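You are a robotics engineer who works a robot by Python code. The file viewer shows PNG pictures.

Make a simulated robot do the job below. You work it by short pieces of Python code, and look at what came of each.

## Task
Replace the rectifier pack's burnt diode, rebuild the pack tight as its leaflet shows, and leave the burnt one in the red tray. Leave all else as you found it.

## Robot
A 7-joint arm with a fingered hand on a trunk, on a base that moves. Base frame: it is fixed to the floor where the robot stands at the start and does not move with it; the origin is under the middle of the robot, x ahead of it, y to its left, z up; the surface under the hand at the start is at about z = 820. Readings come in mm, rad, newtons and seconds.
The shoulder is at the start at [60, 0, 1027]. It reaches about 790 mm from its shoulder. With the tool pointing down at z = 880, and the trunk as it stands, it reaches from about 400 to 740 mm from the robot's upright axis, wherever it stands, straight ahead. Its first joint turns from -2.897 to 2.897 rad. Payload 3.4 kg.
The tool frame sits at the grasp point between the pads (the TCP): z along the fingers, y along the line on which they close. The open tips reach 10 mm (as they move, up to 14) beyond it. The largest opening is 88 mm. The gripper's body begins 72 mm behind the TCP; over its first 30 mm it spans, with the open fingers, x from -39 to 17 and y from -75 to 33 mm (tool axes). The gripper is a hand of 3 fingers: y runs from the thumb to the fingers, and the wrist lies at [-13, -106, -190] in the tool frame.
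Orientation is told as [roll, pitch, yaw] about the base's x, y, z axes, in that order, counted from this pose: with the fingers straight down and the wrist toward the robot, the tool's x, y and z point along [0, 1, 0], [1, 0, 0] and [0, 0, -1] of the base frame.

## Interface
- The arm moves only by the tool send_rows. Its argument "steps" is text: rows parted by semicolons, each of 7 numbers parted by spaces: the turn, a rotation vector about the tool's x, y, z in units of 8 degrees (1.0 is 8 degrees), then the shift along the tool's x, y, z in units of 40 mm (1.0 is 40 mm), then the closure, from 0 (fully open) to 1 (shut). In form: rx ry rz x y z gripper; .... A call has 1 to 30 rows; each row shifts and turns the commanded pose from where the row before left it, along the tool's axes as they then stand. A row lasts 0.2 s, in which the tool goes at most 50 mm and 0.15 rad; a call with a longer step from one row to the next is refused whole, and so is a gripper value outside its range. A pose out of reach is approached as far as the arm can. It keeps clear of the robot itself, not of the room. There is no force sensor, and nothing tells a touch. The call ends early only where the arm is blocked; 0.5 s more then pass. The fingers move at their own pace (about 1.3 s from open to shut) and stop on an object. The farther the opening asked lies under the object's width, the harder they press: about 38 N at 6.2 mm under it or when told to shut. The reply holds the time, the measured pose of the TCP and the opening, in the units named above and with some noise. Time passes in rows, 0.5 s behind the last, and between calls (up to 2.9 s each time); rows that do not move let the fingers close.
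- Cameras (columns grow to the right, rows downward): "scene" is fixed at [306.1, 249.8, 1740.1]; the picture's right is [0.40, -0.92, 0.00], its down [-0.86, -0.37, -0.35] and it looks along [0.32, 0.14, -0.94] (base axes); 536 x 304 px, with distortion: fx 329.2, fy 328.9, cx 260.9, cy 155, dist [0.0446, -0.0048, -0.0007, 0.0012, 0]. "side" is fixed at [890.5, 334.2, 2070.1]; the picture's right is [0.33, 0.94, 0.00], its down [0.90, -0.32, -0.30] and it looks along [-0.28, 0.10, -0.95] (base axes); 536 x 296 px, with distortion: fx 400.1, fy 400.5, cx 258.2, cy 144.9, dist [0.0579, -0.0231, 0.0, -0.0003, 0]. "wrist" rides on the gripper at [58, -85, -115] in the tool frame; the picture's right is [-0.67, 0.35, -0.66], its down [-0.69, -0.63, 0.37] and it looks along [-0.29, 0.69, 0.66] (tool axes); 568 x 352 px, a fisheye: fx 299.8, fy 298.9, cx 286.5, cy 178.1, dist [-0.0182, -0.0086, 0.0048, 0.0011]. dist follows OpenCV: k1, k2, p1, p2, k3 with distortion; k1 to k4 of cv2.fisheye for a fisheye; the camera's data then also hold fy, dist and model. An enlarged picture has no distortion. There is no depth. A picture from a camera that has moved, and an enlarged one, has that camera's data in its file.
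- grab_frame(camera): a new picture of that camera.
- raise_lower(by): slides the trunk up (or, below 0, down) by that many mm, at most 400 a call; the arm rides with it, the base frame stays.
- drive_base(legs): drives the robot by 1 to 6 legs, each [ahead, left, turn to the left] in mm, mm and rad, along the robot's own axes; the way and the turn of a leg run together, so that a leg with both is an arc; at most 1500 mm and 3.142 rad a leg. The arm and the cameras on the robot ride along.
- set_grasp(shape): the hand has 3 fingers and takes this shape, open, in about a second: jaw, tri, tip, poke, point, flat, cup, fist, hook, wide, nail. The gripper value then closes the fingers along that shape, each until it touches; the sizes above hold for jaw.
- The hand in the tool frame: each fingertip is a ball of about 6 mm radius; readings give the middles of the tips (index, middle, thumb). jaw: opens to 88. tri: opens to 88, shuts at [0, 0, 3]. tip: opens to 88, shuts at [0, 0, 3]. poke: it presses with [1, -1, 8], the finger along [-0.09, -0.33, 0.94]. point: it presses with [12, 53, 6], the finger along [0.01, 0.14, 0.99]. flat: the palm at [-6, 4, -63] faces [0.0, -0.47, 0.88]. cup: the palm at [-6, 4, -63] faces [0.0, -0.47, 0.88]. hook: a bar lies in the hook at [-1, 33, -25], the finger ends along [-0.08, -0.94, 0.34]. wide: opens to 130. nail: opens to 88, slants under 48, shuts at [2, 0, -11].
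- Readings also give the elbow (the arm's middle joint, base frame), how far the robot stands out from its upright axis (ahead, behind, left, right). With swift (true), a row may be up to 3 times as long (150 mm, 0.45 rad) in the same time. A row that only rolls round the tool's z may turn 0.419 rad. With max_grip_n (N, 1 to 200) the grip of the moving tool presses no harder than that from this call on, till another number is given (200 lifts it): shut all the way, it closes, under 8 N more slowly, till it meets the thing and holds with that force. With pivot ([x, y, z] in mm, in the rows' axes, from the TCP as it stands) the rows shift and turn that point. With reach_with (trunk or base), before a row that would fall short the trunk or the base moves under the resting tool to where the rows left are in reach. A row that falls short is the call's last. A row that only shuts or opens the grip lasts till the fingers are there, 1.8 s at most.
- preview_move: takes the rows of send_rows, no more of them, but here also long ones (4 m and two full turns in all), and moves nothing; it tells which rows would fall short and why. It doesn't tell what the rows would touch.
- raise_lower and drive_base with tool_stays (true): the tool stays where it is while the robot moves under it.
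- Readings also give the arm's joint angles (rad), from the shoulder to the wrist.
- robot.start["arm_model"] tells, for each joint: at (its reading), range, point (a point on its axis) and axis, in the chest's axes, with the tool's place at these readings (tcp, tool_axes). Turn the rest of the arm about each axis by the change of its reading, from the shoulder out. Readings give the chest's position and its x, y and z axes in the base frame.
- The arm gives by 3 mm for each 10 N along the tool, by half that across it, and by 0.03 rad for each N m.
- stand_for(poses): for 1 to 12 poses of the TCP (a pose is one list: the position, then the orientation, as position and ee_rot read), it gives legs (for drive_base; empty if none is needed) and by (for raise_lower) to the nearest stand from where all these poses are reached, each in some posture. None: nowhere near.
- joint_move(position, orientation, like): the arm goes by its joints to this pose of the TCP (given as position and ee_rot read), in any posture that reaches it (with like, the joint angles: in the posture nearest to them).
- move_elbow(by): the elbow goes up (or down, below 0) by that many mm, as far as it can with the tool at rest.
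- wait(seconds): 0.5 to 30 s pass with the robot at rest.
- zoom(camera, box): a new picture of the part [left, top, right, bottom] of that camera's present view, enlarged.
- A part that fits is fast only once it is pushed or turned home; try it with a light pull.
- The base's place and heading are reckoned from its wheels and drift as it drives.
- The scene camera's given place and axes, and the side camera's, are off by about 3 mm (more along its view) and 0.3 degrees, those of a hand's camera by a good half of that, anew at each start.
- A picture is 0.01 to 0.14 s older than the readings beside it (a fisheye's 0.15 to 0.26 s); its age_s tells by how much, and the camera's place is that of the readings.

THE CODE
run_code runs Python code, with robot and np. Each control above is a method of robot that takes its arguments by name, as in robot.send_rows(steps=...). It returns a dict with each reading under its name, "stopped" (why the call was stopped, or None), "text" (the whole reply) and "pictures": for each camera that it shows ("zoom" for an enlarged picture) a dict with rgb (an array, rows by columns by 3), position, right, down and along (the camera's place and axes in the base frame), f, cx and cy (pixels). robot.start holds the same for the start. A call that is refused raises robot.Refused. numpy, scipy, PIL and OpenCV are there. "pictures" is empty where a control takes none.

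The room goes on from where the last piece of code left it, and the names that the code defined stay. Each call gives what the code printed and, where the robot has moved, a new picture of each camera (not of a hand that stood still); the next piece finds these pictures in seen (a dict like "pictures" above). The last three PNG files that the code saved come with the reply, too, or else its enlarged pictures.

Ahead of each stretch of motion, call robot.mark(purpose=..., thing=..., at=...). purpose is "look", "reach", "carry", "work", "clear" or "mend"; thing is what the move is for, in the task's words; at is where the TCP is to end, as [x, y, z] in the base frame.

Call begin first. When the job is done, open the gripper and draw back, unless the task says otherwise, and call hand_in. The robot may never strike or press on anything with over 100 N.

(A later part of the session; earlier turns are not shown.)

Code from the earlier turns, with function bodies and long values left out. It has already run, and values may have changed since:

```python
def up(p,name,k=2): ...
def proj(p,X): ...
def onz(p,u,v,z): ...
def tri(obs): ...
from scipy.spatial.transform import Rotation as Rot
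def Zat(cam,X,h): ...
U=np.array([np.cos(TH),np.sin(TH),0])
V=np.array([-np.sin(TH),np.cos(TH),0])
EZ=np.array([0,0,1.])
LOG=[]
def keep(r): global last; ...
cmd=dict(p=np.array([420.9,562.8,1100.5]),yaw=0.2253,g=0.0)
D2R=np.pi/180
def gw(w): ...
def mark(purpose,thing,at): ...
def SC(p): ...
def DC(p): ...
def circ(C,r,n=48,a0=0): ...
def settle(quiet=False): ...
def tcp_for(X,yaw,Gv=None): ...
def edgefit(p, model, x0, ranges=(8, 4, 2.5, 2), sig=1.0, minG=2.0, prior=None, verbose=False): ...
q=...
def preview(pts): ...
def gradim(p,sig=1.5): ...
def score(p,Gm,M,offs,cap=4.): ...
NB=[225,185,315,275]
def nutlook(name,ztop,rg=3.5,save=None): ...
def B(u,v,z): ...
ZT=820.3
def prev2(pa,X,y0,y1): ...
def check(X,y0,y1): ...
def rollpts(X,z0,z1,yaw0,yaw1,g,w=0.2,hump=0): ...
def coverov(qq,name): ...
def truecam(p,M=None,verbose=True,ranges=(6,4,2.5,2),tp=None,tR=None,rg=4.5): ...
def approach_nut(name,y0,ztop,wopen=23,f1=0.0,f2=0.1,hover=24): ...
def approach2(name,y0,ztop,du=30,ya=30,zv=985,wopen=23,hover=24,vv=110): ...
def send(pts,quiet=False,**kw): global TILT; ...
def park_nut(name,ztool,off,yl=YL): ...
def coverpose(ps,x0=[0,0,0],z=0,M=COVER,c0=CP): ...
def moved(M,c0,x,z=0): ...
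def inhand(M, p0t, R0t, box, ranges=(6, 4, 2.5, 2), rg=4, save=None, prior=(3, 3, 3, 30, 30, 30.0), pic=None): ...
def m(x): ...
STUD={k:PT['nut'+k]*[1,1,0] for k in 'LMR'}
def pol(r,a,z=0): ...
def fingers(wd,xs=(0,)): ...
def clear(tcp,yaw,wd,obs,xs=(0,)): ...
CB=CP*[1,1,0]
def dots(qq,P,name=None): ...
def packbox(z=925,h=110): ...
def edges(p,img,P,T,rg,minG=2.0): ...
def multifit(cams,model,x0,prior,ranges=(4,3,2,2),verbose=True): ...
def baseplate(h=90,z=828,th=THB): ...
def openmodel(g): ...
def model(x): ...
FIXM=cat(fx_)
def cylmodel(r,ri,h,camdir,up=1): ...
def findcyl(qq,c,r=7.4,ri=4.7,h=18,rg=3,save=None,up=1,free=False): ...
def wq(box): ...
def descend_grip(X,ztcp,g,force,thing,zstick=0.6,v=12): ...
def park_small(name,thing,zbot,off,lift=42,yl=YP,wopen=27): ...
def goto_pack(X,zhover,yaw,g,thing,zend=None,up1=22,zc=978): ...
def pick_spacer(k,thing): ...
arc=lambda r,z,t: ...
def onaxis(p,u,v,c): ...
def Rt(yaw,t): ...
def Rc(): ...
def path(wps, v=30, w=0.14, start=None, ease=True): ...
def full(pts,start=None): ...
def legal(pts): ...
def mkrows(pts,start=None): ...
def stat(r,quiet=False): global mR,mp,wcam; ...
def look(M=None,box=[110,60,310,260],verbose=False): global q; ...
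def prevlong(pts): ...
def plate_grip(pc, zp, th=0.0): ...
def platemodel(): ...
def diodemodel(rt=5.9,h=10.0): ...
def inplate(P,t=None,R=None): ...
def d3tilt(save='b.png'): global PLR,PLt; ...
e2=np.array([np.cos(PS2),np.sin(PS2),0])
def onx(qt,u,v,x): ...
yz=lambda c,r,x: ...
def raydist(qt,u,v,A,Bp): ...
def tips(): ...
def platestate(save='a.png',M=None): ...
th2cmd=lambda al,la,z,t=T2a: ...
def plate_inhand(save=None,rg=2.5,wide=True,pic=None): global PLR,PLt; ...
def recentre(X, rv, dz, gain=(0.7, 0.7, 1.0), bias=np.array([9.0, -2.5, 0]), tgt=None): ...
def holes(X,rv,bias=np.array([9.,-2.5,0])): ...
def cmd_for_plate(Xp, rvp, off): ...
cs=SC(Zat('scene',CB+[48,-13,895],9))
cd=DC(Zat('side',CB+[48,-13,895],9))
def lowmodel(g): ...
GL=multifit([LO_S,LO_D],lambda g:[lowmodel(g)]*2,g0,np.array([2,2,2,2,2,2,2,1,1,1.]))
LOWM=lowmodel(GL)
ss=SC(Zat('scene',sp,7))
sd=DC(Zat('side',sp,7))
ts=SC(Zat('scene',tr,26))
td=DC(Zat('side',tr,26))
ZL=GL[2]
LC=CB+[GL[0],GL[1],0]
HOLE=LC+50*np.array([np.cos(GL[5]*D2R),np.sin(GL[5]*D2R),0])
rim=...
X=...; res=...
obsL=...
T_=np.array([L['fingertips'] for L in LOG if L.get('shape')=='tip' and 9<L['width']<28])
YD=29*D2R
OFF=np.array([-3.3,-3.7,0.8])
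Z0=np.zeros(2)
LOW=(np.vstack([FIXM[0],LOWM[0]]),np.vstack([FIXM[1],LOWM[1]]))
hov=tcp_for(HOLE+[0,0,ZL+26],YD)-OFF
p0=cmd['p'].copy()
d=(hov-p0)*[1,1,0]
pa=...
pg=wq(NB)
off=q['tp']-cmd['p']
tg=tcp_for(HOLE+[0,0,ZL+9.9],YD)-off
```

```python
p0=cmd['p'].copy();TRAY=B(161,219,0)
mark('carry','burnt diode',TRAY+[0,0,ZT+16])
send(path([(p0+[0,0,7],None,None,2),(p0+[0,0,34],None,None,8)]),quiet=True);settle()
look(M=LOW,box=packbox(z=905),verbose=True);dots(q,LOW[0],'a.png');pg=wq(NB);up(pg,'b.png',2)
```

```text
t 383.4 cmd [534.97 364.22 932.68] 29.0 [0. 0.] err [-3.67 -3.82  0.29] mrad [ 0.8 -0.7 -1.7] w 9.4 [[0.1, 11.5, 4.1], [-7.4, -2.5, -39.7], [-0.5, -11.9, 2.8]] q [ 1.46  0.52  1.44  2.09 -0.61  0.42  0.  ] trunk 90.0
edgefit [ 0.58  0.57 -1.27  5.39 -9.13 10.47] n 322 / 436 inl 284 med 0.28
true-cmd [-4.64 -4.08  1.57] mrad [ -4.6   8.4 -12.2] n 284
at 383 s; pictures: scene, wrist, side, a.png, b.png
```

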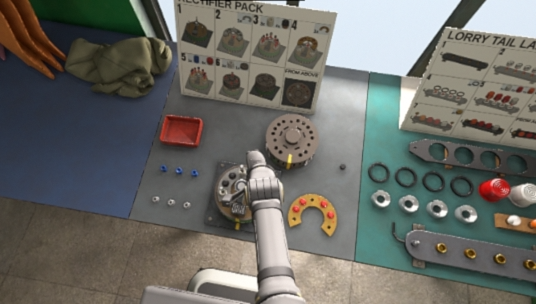

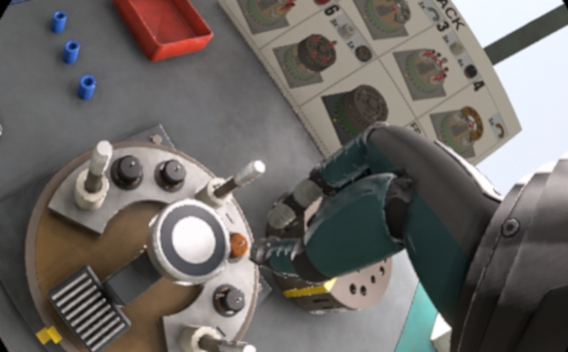

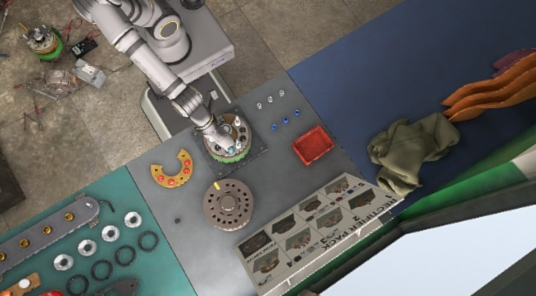

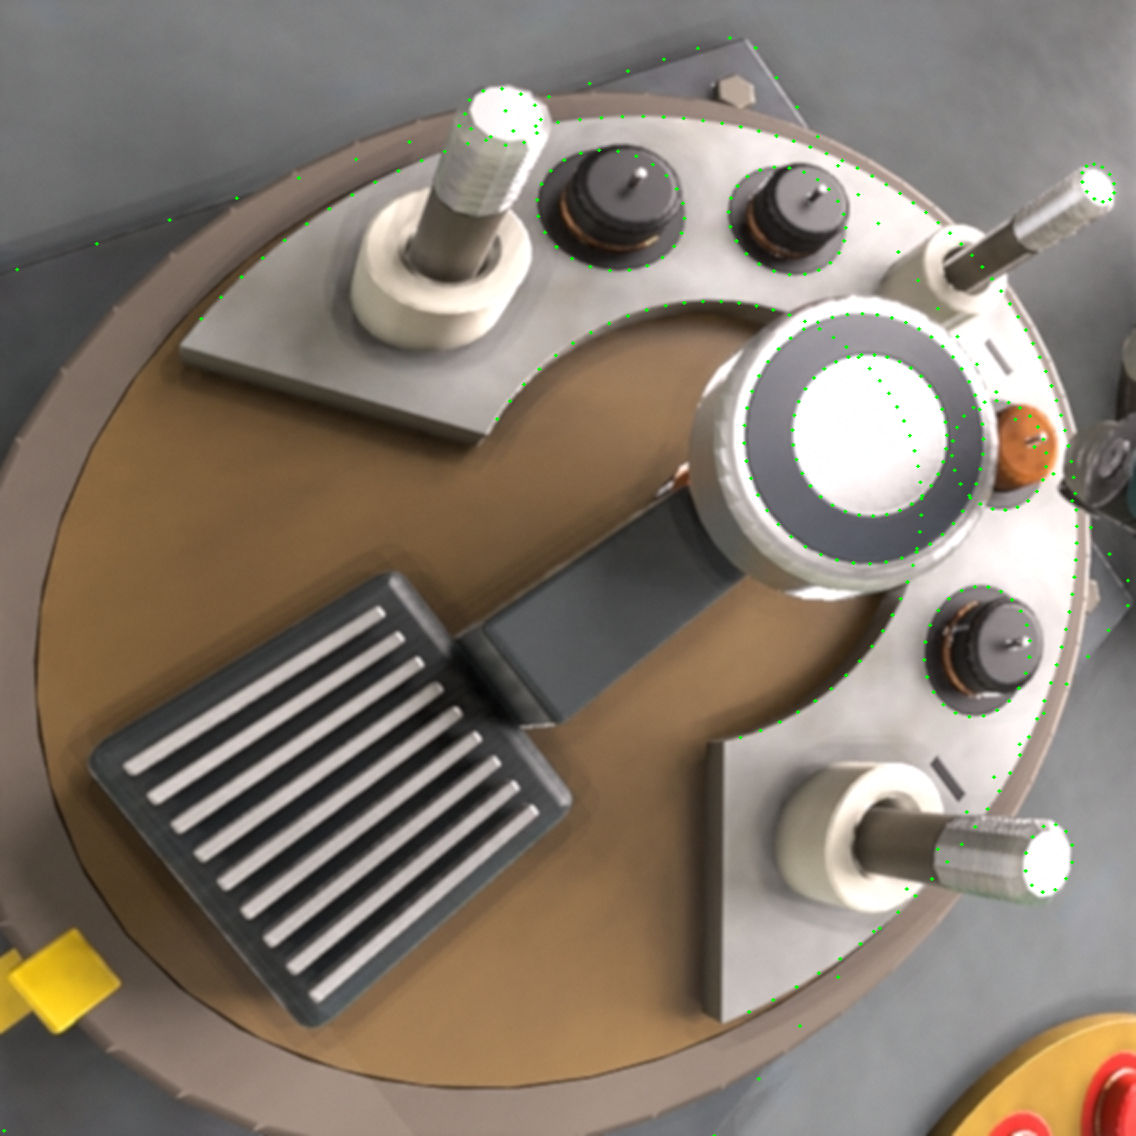

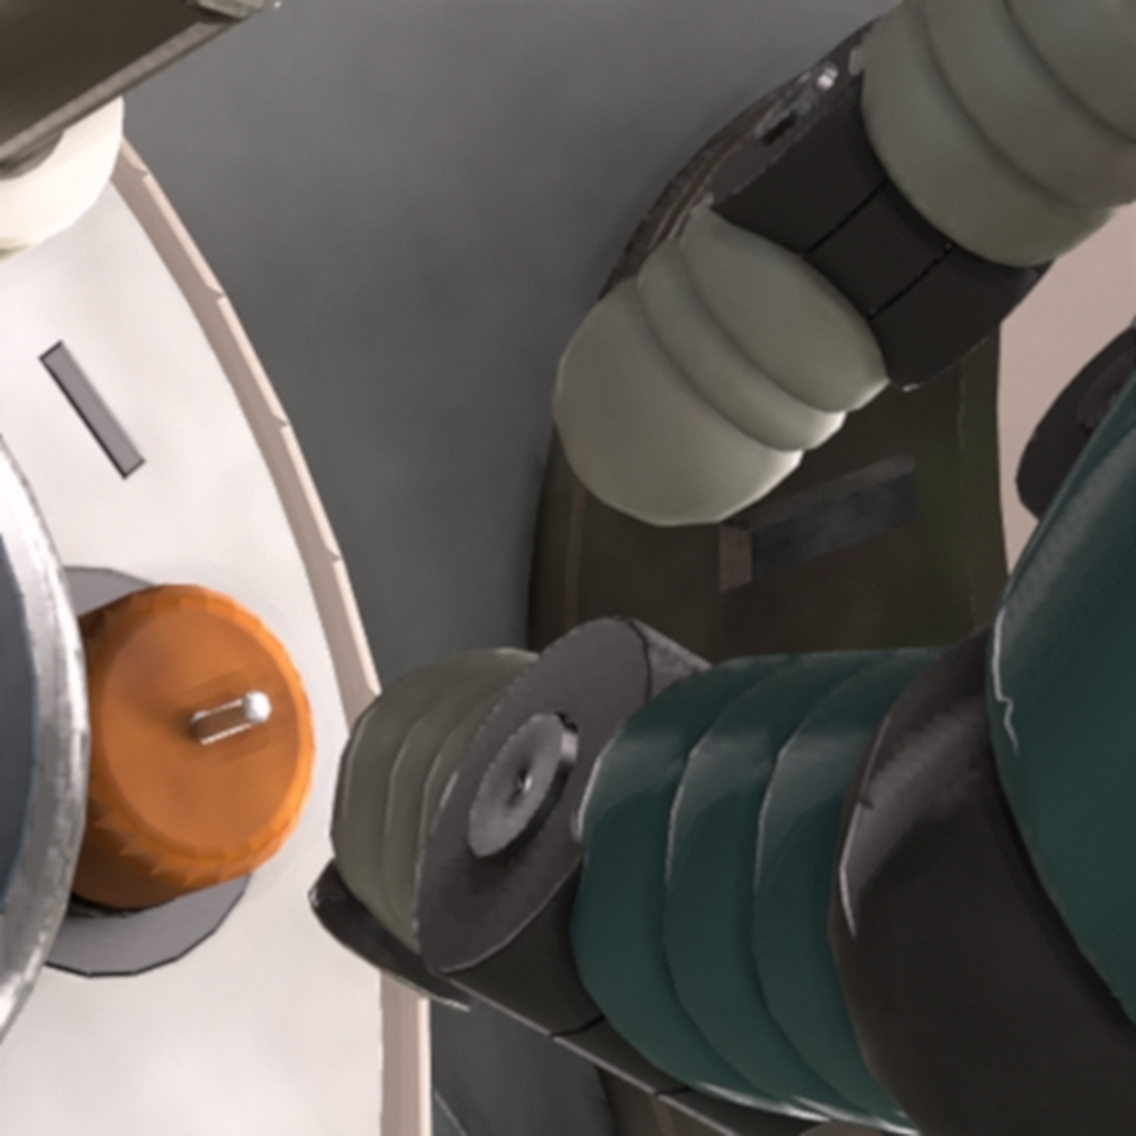

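```python
def lowpose(save=None):
    global LC,HOLE,LTH,LOWN,LOW
    look(M=FIXM,box=packbox(z=905))
    P0=LOWM[0]-(CB+[GL[0],GL[1],0])
    def m(x):
        R=Rot.from_rotvec(x[3:6]/1000).as_matrix();return (P0-[0,0,ZL])@R.T+CB+[x[0],x[1],ZL+x[2]],LOWM[1]@R.T
    x,n=edgefit(q,m,[GL[0],GL[1],0,0,0,0],prior=np.array([2,2,0.3,3,3,30.]),ranges=(6,4,2.5,2),verbose=True)
    LC=CB+[x[0],x[1],0];LTH=x[5]/1000;a=GL[5]*D2R+LTH;HOLE=LC+50*np.array([np.cos(a),np.sin(a),0]);LOWN=m(x)
    LOW=(np.vstack([FIXM[0],LOWN[0]]),np.vstack([FIXM[1],LOWN[1]]))
    if save:dots(q,LOWN[0],save)
    return x
h0=HOLE.copy();x=lowpose('a.png');print('hole moved',HOLE-h0)
pg=wq(NB);print('pin top',onaxis(pg,256/2,706/2,HOLE),'pin foot',onaxis(pg,205/2,726/2,HOLE))
dots(pg,np.vstack([m[0]+HOLE+[0,0,ZL] for m in diodemodel()]),'b.png')
up(Zat('side',HOLE+[0,0,895],14),'c.png',2)
```

```text
true-cmd [-4.4  -3.39  1.77] mrad [4.9 1.3 0.6] n 130
edgefit [ 0.23  0.64  0.15  7.93  0.02 13.85] n 191 / 236 inl 174 med 0.25
hole moved [0.71 1.22 0.  ]
pin top (np.float64(904.6012146831857), np.float64(0.12111892768170213)) pin foot (np.float64(900.0919269709589), np.float64(0.10595444460160566))
at 383 s; pictures: a.png, b.png, c.png
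```

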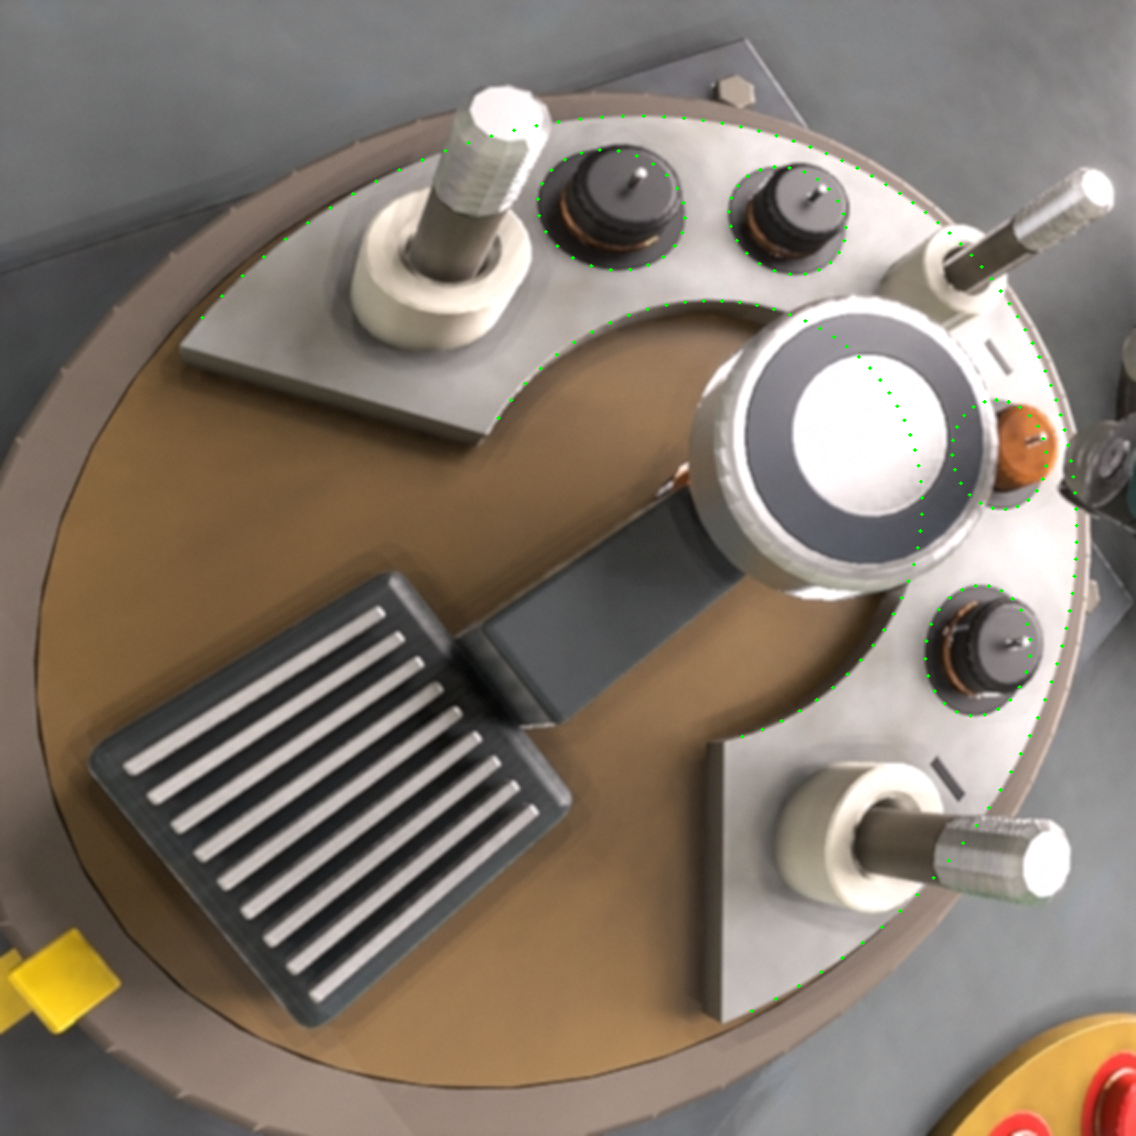

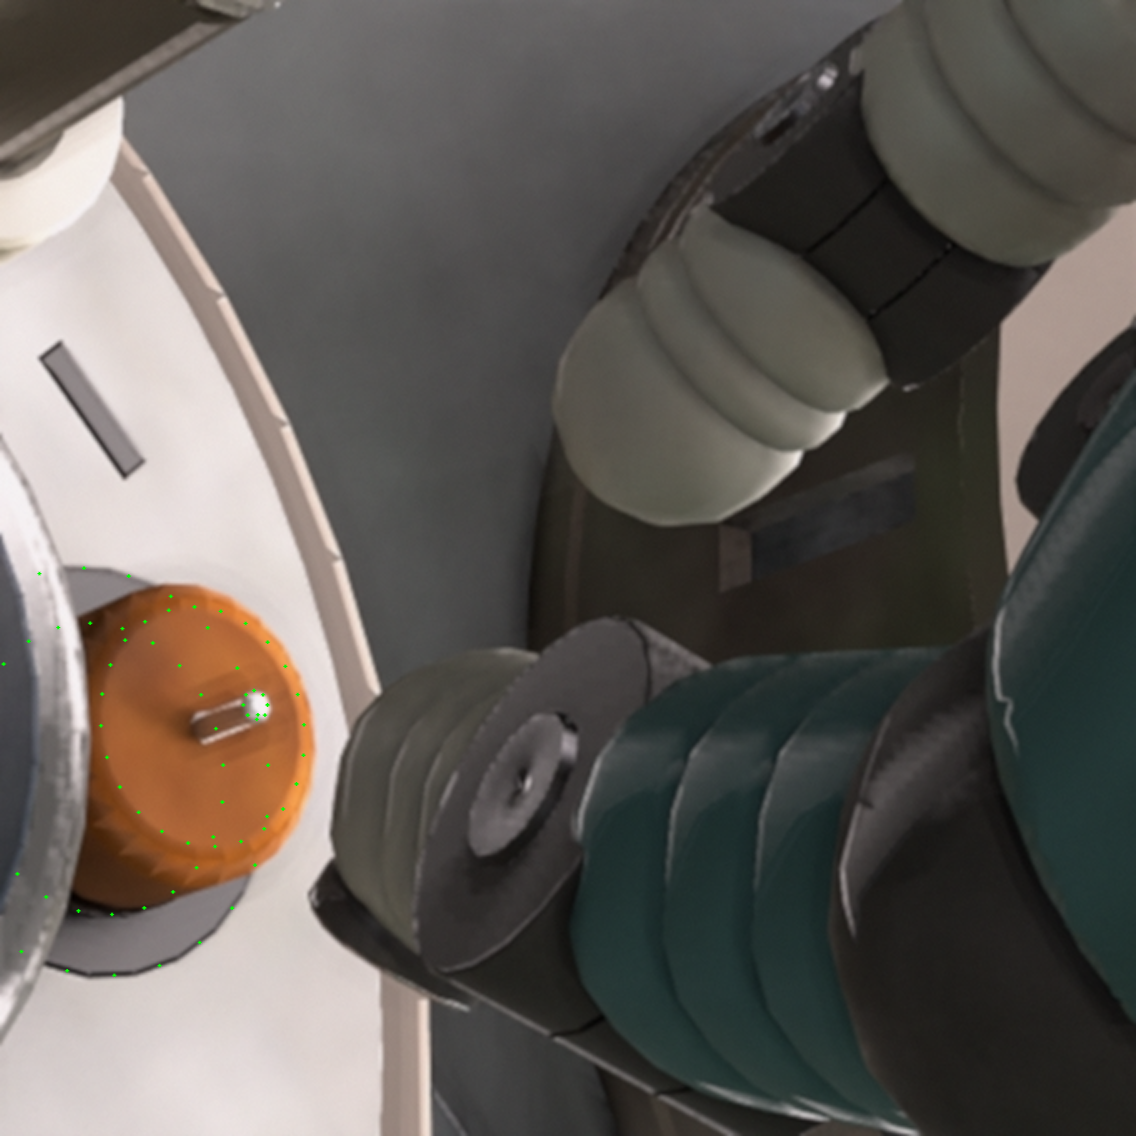

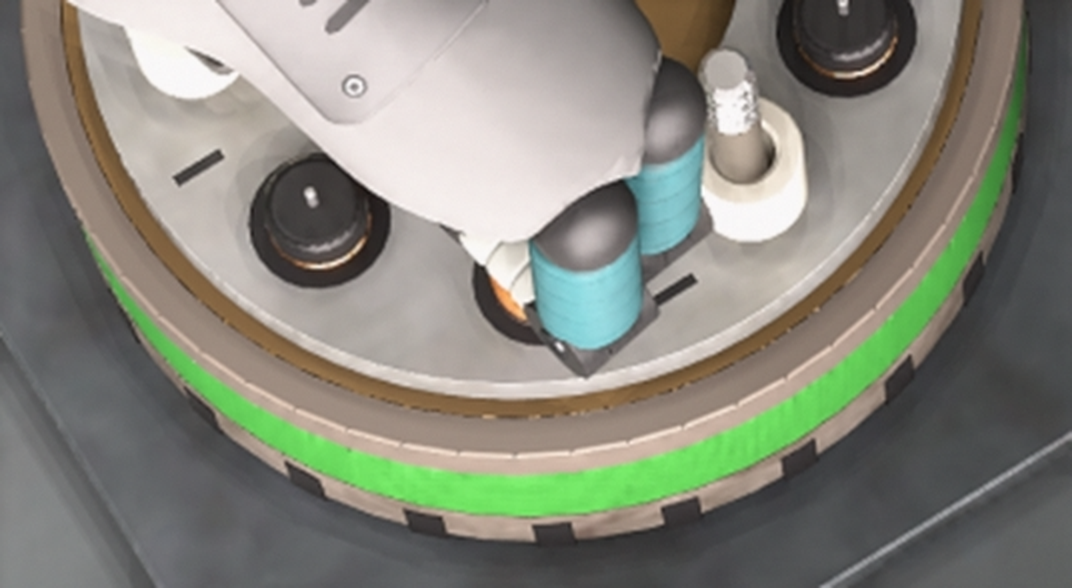

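```python
GD=np.array([1.3,1.1,0]);off=np.array([-3.6,-3.9,1.2])
aim=HOLE-0.7*np.array([0.5,0.866,0])
tg=tcp_for(aim+[0,0,ZL+9.2],YD,GD)-off;p0=cmd['p'].copy();print(tg-p0)
mark('mend','burnt diode',tg+off)
send([(p0,YD,gw(24))]+path([(tg+[0,0,16],None,gw(24),8),(tg+[0,0,6],None,None,6),(tg,None,None,3)],start=dict(cmd,g=gw(24))),quiet=True);settle()
h0=HOLE.copy();x=lowpose();print('hole moved',HOLE-h0,'hole in tool',q['tR'].T@(HOLE+[0,0,ZL]-q['tp']))
```

```text
[ -0.05  -0.68 -34.64]
t 386.3 cmd [534.92 363.55 898.04] 29.0 [0. 0.] err [-3.21 -3.67  2.19] mrad [ 1.9 -2.4 -0.4] w 22.5 [[-0.1, 16.7, 3.5], [-7.4, -2.5, -39.7], [-0.4, -19.2, 2.9]] q [ 1.33  0.53  1.27  2.12 -0.66  0.31  0.04] trunk 90.0
true-cmd [-3.52 -4.42  2.58] mrad [ -0.2  -2.6 -21.9] n 93
edgefit [ 0.55  0.3  -0.09  1.51 -0.02 -9.47] n 137 / 236 inl 123 med 0.28
hole moved [ 0.03 -1.47  0.  ] hole in tool [ 0.9   1.15 10.58]
at 386 s; pictures: scene, wrist, side, 923_zoom.png
```

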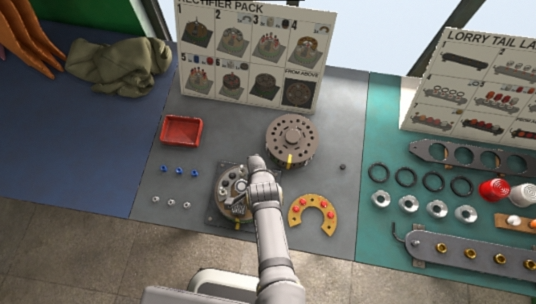

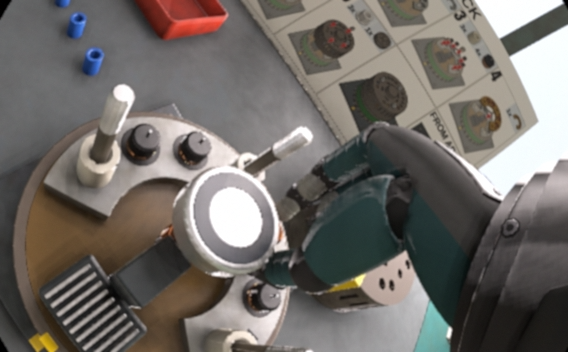

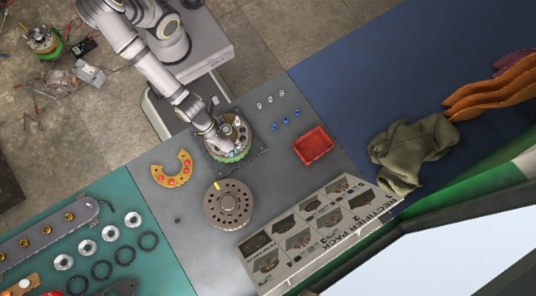

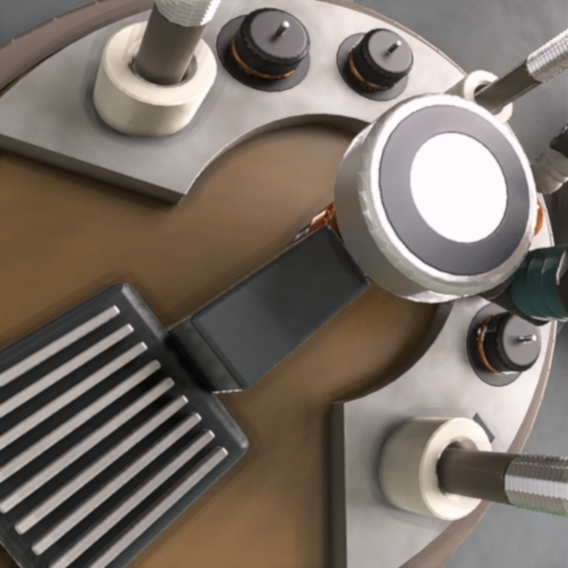

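```python
LBOX=[60,70,330,352]
def lowpose(save=None,box=None):
    global LC,HOLE,LTH,LOWN,LOW
    look(M=FIXM,box=box or LBOX)
    P0=LOWM[0]-(CB+[GL[0],GL[1],0])
    def m(x):
        R=Rot.from_rotvec(x[3:6]/1000).as_matrix();return (P0-[0,0,ZL])@R.T+CB+[x[0],x[1],ZL+x[2]],LOWM[1]@R.T
    x,n=edgefit(q,m,[GL[0],GL[1],0,0,0,0],prior=np.array([2,2,2,20,20,30.]),ranges=(6,4,2.5,2),verbose=True)
    LC=CB+[x[0],x[1],0];LTH=x[5]/1000;LOWN=m(x)
    Hn=Rot.from_rotvec(x[3:6]/1000).apply(50*np.array([np.cos(GL[5]*D2R),np.sin(GL[5]*D2R),0]))+LC+[0,0,ZL+x[2]];HOLE=Hn*[1,1,0]
    LOW=(np.vstack([FIXM[0],LOWN[0]]),np.vstack([FIXM[1],LOWN[1]]))
    print('hole',Hn,'in tool',q['tR'].T@(Hn-q['tp']))
    if save:dots(q,LOW[0],save)
    return x
x=lowpose('a.png');x=lowpose(box=[80,70,320,310])
```

```text
true-cmd [-3.54 -3.31  2.75] mrad [1.  0.6 0.5] n 128
edgefit [ 0.2   0.42  0.18  2.47  0.97 12.79] n 155 / 236 inl 137 med 0.25
hole [531.97 361.65 890.14] in tool [ 0.94  1.2  10.64]
true-cmd [-3.62 -3.31  2.73] mrad [ 1.5  1.1 -0.4] n 104
edgefit [ 0.09  0.42  0.25  2.99  1.68 11.48] n 138 / 236 inl 127 med 0.28
hole [531.84 361.59 890.17] in tool [ 0.9   1.13 10.59]
at 386 s; pictures: a.png
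```

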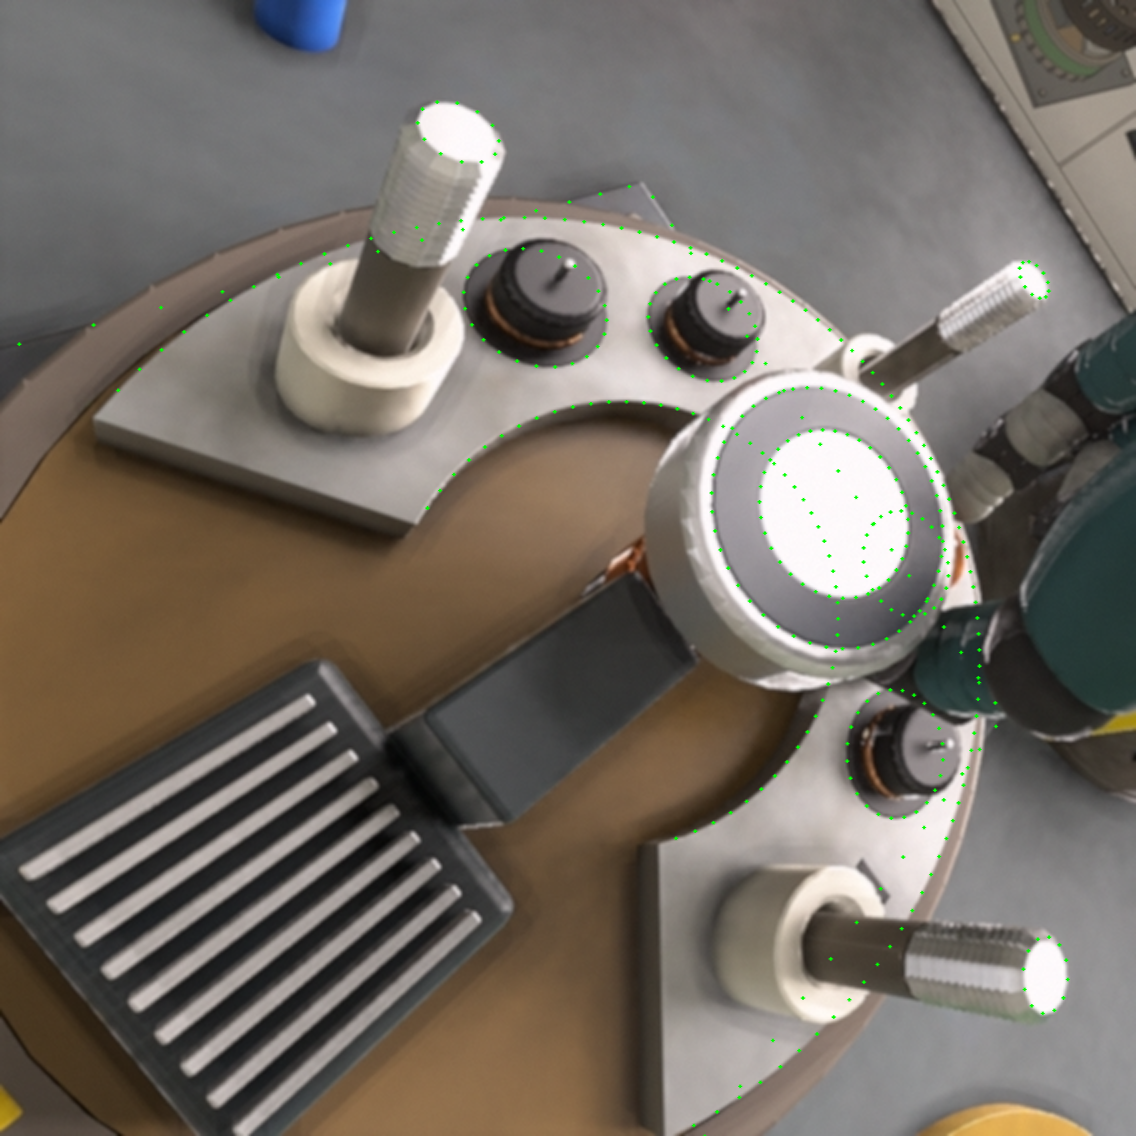

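```python
tg=cmd['p']+[-0.1,-0.25,-1.3]
mark('reach','burnt diode',tg+off)
send([(tg,YD,cmd['g']),(tg,YD,cmd['g']),(tg,YD,gw(9))],quiet=True,max_grip_n=7);settle()
x=lowpose()
mark('carry','burnt diode',TRAY+[0,0,ZT+16])
send(path([(tg+[0,0,5],None,None,1.5)]),quiet=True);settle()
x=lowpose('a.png');up(wq(NB),'b.png',2)
```

```text
t 388.1 cmd [534.82 363.3  896.74] 29.0 [0. 0.] err [-2.62 -4.14  4.12] mrad [ 2.5 -6.7 -2.4] w 14.2 [[0.9, 10.9, 2.7], [-7.7, -2.3, -44.0], [1.0, -11.8, 2.0]] q [ 1.33  0.53  1.27  2.12 -0.66  0.3   0.04] trunk 90.0
true-cmd [-2.54 -3.67  3.71] mrad [ 2.2 -6.   0.3] n 125
edgefit [ 0.4   0.42  0.2   2.74 -4.36 13.83] n 164 / 236 inl 142 med 0.29
hole [532.18 361.7  890.42] in tool [ 1.88  0.86 10.04]
t 390.5 cmd [534.82 363.3  901.74] 29.0 [0. 0.] err [-1.6  -4.49  0.77] mrad [ 0.7 -0.1 -3.9] w 13.0 [[0.3, 8.9, 2.5], [-7.5, -1.7, -49.3], [0.3, -10.3, 1.5]] q [ 1.35  0.52  1.29  2.12 -0.65  0.32  0.03] trunk 90.0
true-cmd [-3.41 -3.62  1.2 ] mrad [-1.3 -6.4 -0.6] n 121
edgefit [ -0.08   0.49   1.43 -14.78 -20.87   2.78] n 168 / 236 inl 151 med 0.26
hole [531.54 361.25 892.67] in tool [ 1.36  0.83 10.26]
at 390 s; pictures: scene, wrist, side, a.png, b.png
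```

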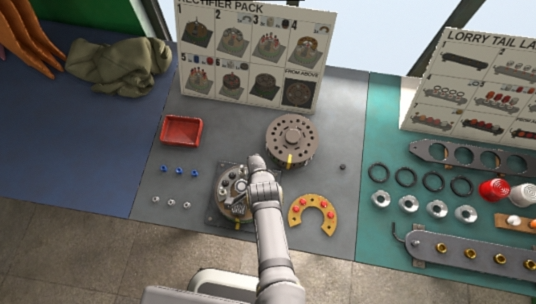

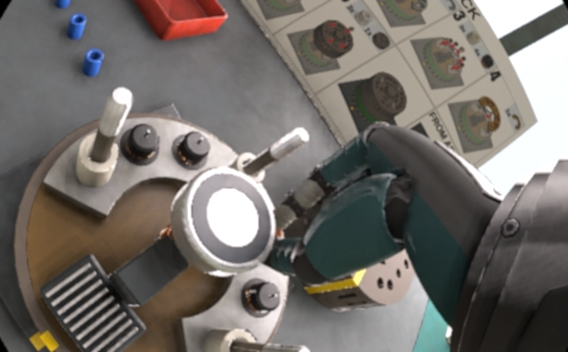

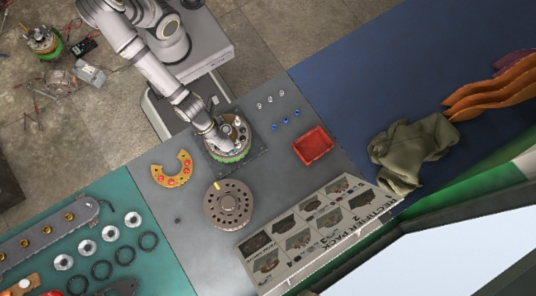

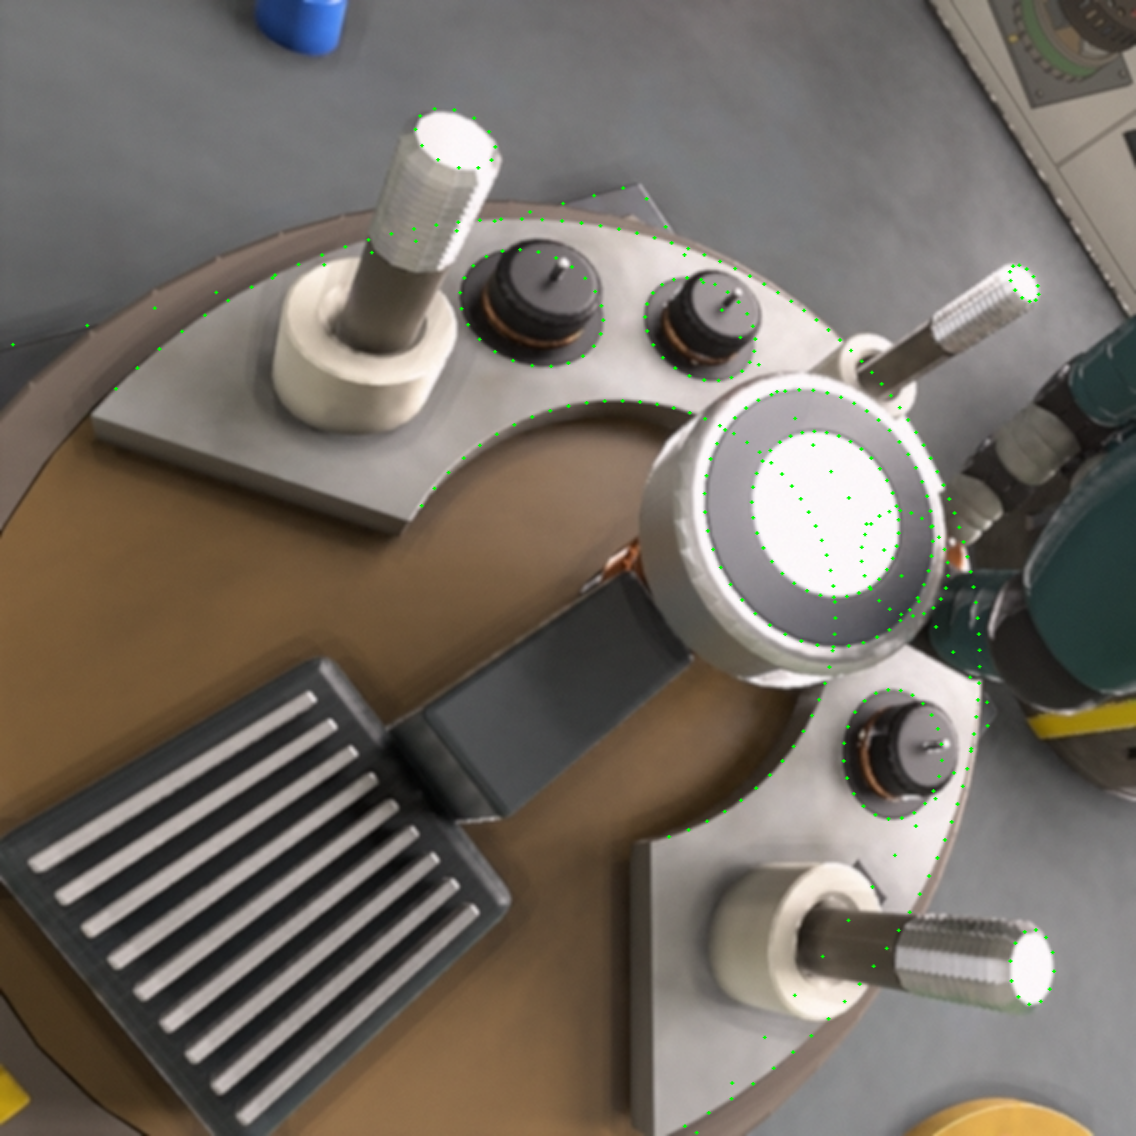

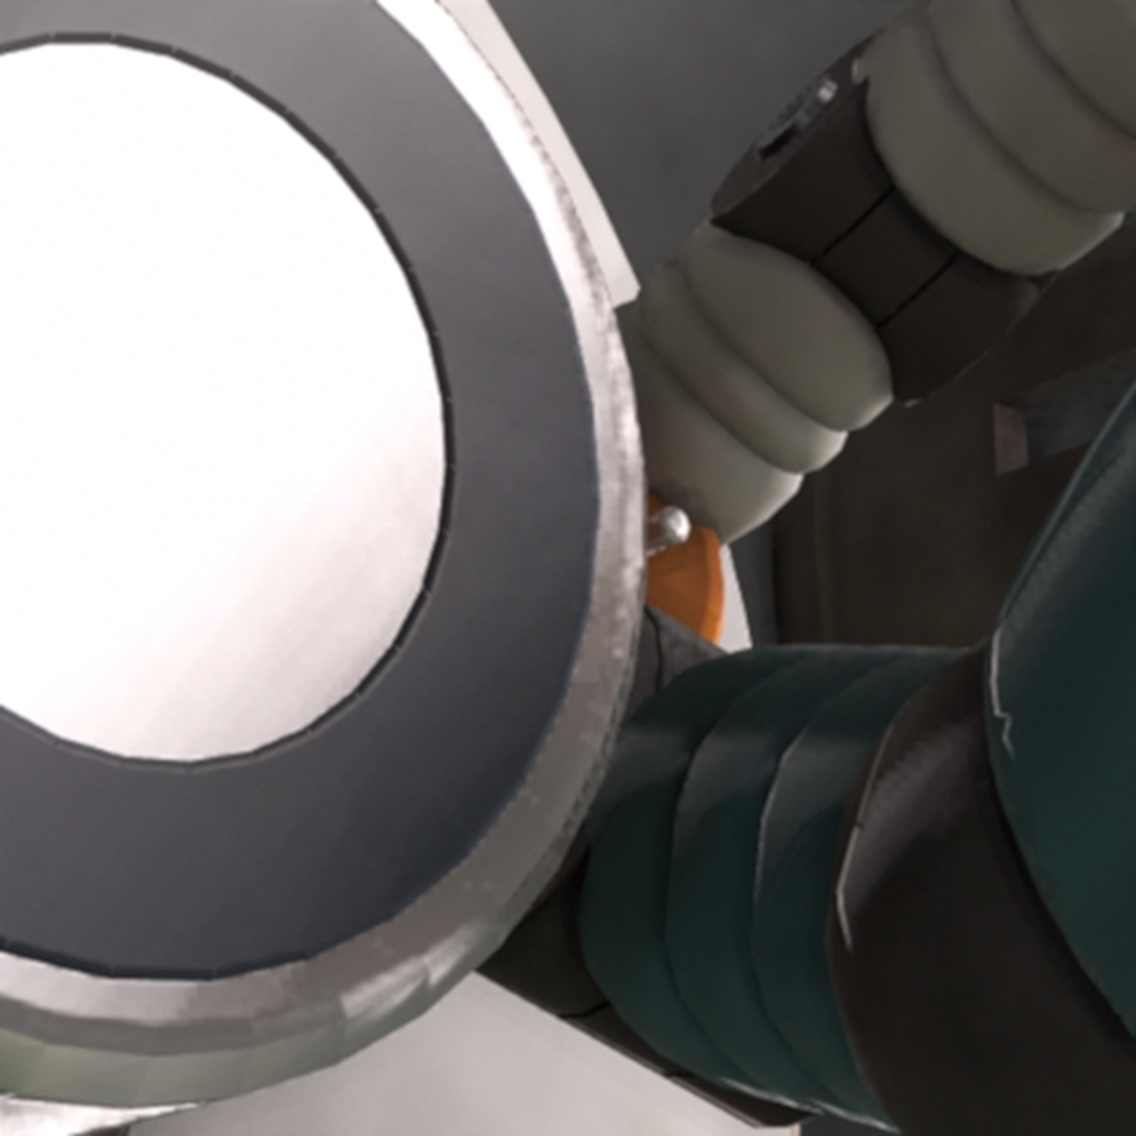

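```python
Rl=Rot.from_rotvec(x[3:6]/1000).as_matrix();Hl=50*np.array([np.cos(GL[5]*D2R),np.sin(GL[5]*D2R),0])
W=lambda P:(P+Hl)@Rl.T+LC+[0,0,ZL+x[2]]
pz=wq([255,210,305,260]);dm=diodemodel()
dots(pz,np.vstack([W(dm[0][0]),W(dm[1][0]),W(circ([0,0,9.3],7.4,36))]),'a.png')
print('expected pin top',proj(pz,W(np.array([[0,0,14.5]])))*2,'px/mm',pz['f']*2/np.linalg.norm(W(np.array([[0,0,14.5]]))[0]-pz['position']))
print([np.round((proj(pz,W(np.array([[0,0,14.5]]))+d_)-proj(pz,W(np.array([[0,0,14.5]]))))*2,1) for d_ in (q['tR'][:,0],q['tR'][:,1],EZ)])
pd=DC(Zat('side',HOLE+[0,0,895],10));dots(pd,np.vstack([W(m[0]) for m in dm]),'b.png')
ps=SC(Zat('scene',HOLE+[0,0,895],12));dots(ps,np.vstack([W(m[0]) for m in dm]),'c.png')
```

```text
expected pin top [[541.27 461.37]] px/mm 28.02097299297456
[array([[-19.3, -18.2]]), array([[ 10.5, -21.2]]), array([[18.3, -7.2]])]
at 390 s; pictures: a.png, b.png, c.png
```

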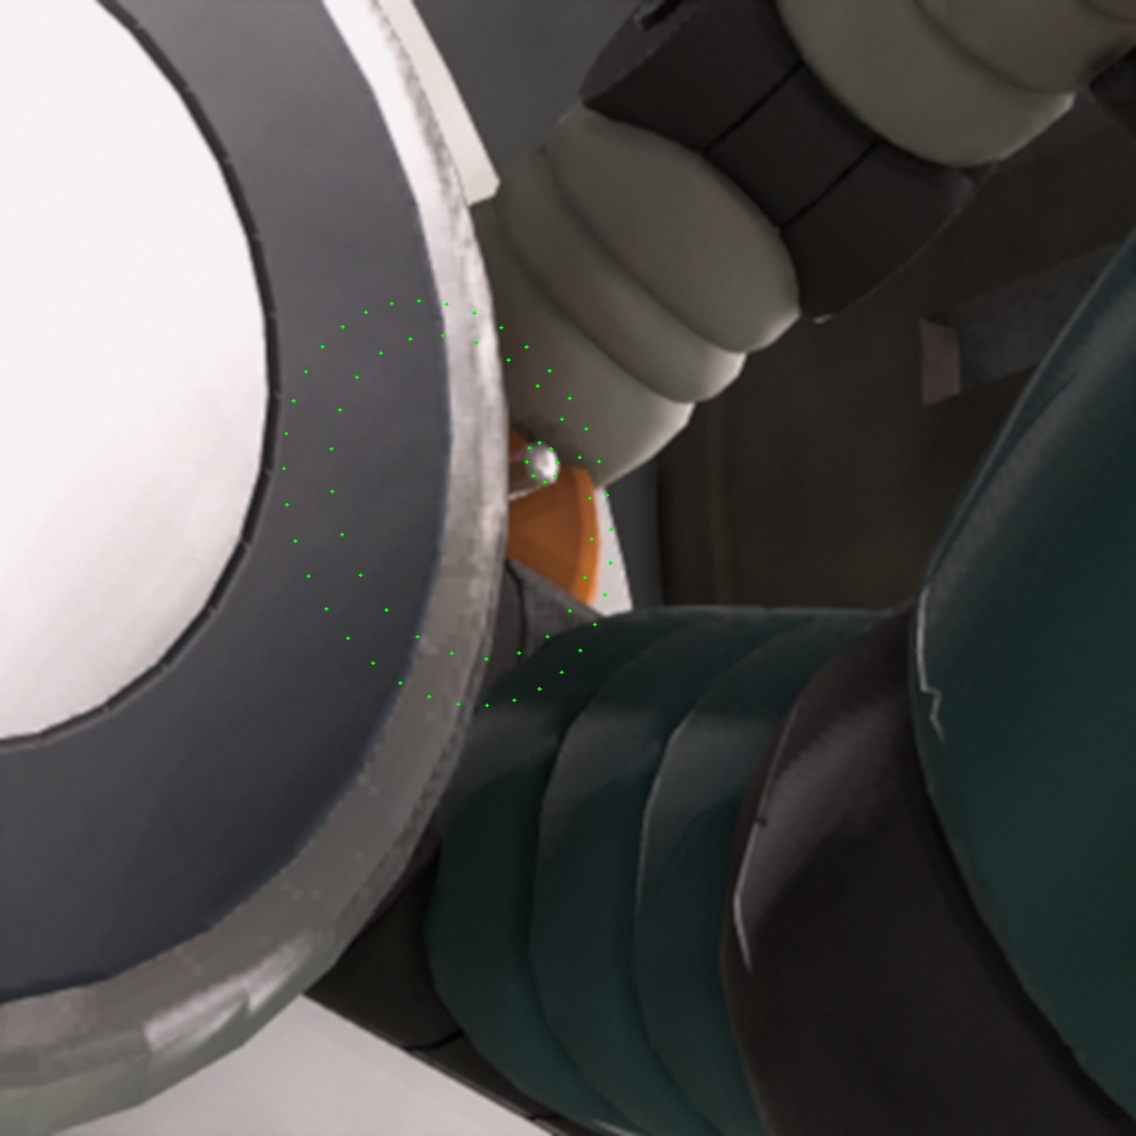

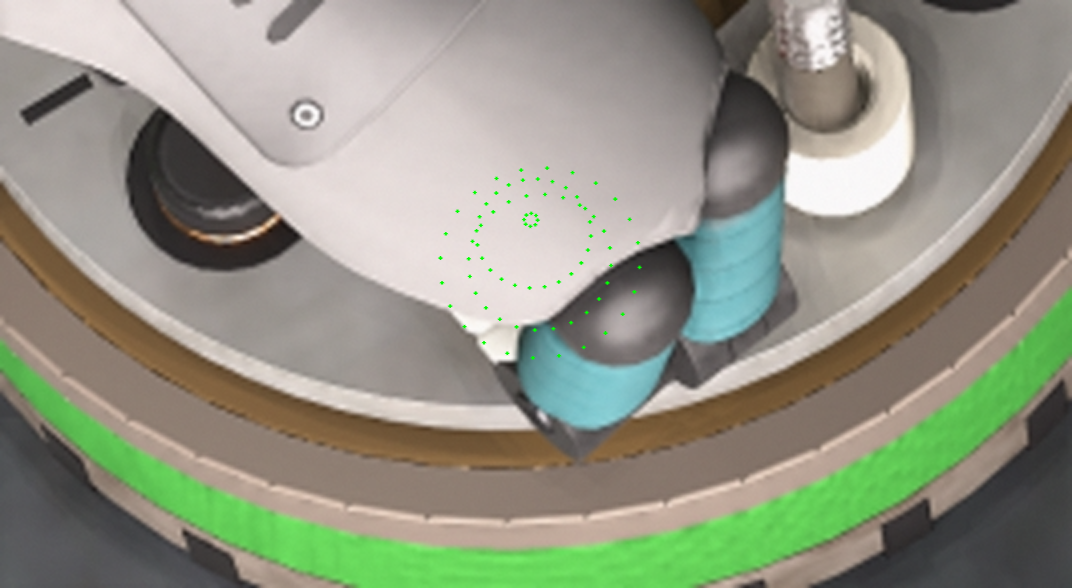

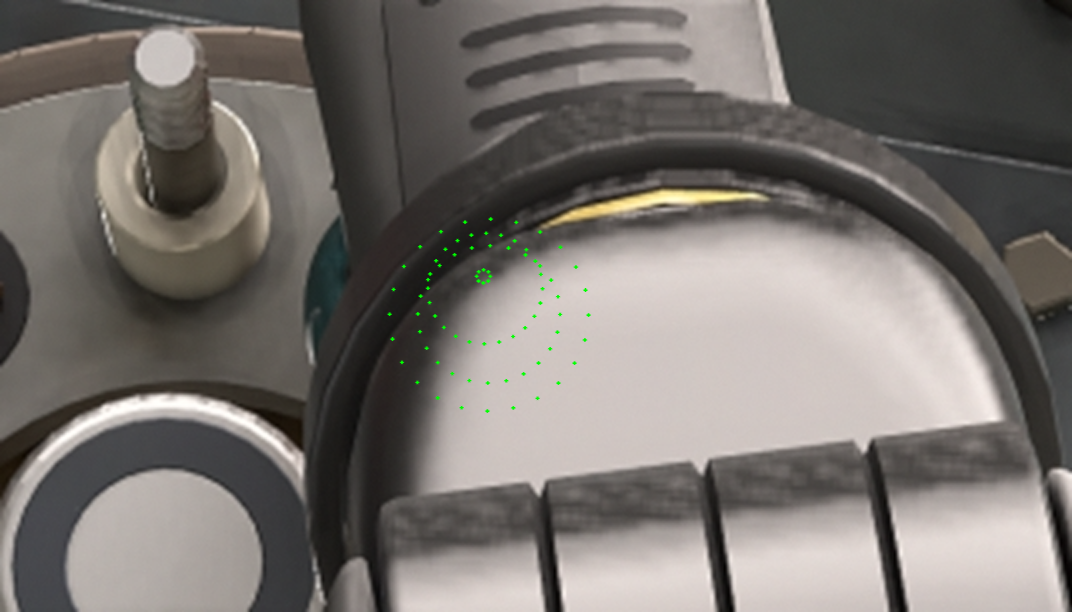

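```python
def diodecheck(x,save='b.png'):
    Rl=Rot.from_rotvec(x[3:6]/1000).as_matrix();W=lambda P:(P+Hl)@Rl.T+LC+[0,0,ZL+x[2]]
    pz=wq([245,200,315,270]);dm=diodemodel()
    dots(pz,np.vstack([W(dm[0][0]),W(dm[1][0]),W(dm[3][0])]),save)
    for k in 'LMR':
        h=Rl@((STUD[k]-CB)*[1,1,0]+[0,0,-4])+LC+[0,0,x[2]+4];print(k,'hole-stud',(h-STUD[k])[:2].round(1),'rise',h[2].round(1),end=' | ')
    print()
XL=x.copy()
def lowpose(save=None,box=None):
    global LC,HOLE,LTH,LOWN,LOW,XL
    look(M=FIXM,box=box or LBOX)
    P0=LOWM[0]-(CB+[GL[0],GL[1],0])
    def m(x):
        R=Rot.from_rotvec(x[3:6]/1000).as_matrix();return (P0-[0,0,ZL])@R.T+CB+[x[0],x[1],ZL+x[2]],LOWM[1]@R.T
    Gm=gradim(q,2.0);best=(-1,)
    for dz in np.arange(0,12.1,1.0):
        for a in range(-120,21,15):
            for b in range(-150,21,15):
                if dz<np.hypot(a,b)*0.04:continue
                xx=np.array([0,0.3,dz,a,b,5.]);s=score(q,Gm,m(xx),np.zeros((1,3)),cap=3)[0]
                if s>best[0]:best=(s,xx)
    x,n=edgefit(q,m,best[1],prior=np.array([2,2,3,40,40,30.]),ranges=(6,4,2.5,2),verbose=True);XL=x
    LC=CB+[x[0],x[1],0];LTH=x[5]/1000;LOWN=m(x)
    Hn=Rot.from_rotvec(x[3:6]/1000).apply(Hl)+LC+[0,0,ZL+x[2]];HOLE=Hn*[1,1,0]
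    LOW=(np.vstack([FIXM[0],LOWN[0]]),np.vstack([FIXM[1],LOWN[1]]))
    print('hole',Hn,'in tool',q['tR'].T@(Hn-q['tp']))
    if save:dots(q,LOW[0],save)
    return x
mark('work','burnt diode',cmd['p']+off+[0,0,5])
send(path([(cmd['p']+[0,0,5],None,None,1.25)]),quiet=True);settle()
x=lowpose('a.png');diodecheck(x)
```

```text
t 392.3 cmd [534.82 363.3  906.74] 29.0 [0. 0.] err [-3.36 -3.34  0.69] mrad [-0.6 -2.  -2.1] w 13.0 [[0.3, 8.9, 2.5], [-7.5, -1.7, -49.3], [0.3, -10.3, 1.5]] q [ 1.37  0.52  1.31  2.12 -0.64  0.33  0.03] trunk 90.0
true-cmd [-3.69 -2.77  1.11] mrad [0.2 1.8 0.7] n 132
edgefit [ -0.21   0.77   4.76 -52.43 -41.81   6.37] n 170 / 236 inl 153 med 0.25
hole [531.42 361.76 897.49] in tool [ 0.93  0.87 10.36]
L hole-stud [-0.2  0.3] rise 1.5 | M hole-stud [-0.2  0.9] rise 5.6 | R hole-stud [0.2 0.6] rise 7.2 |
at 392 s; pictures: scene, wrist, side, a.png, b.png
```

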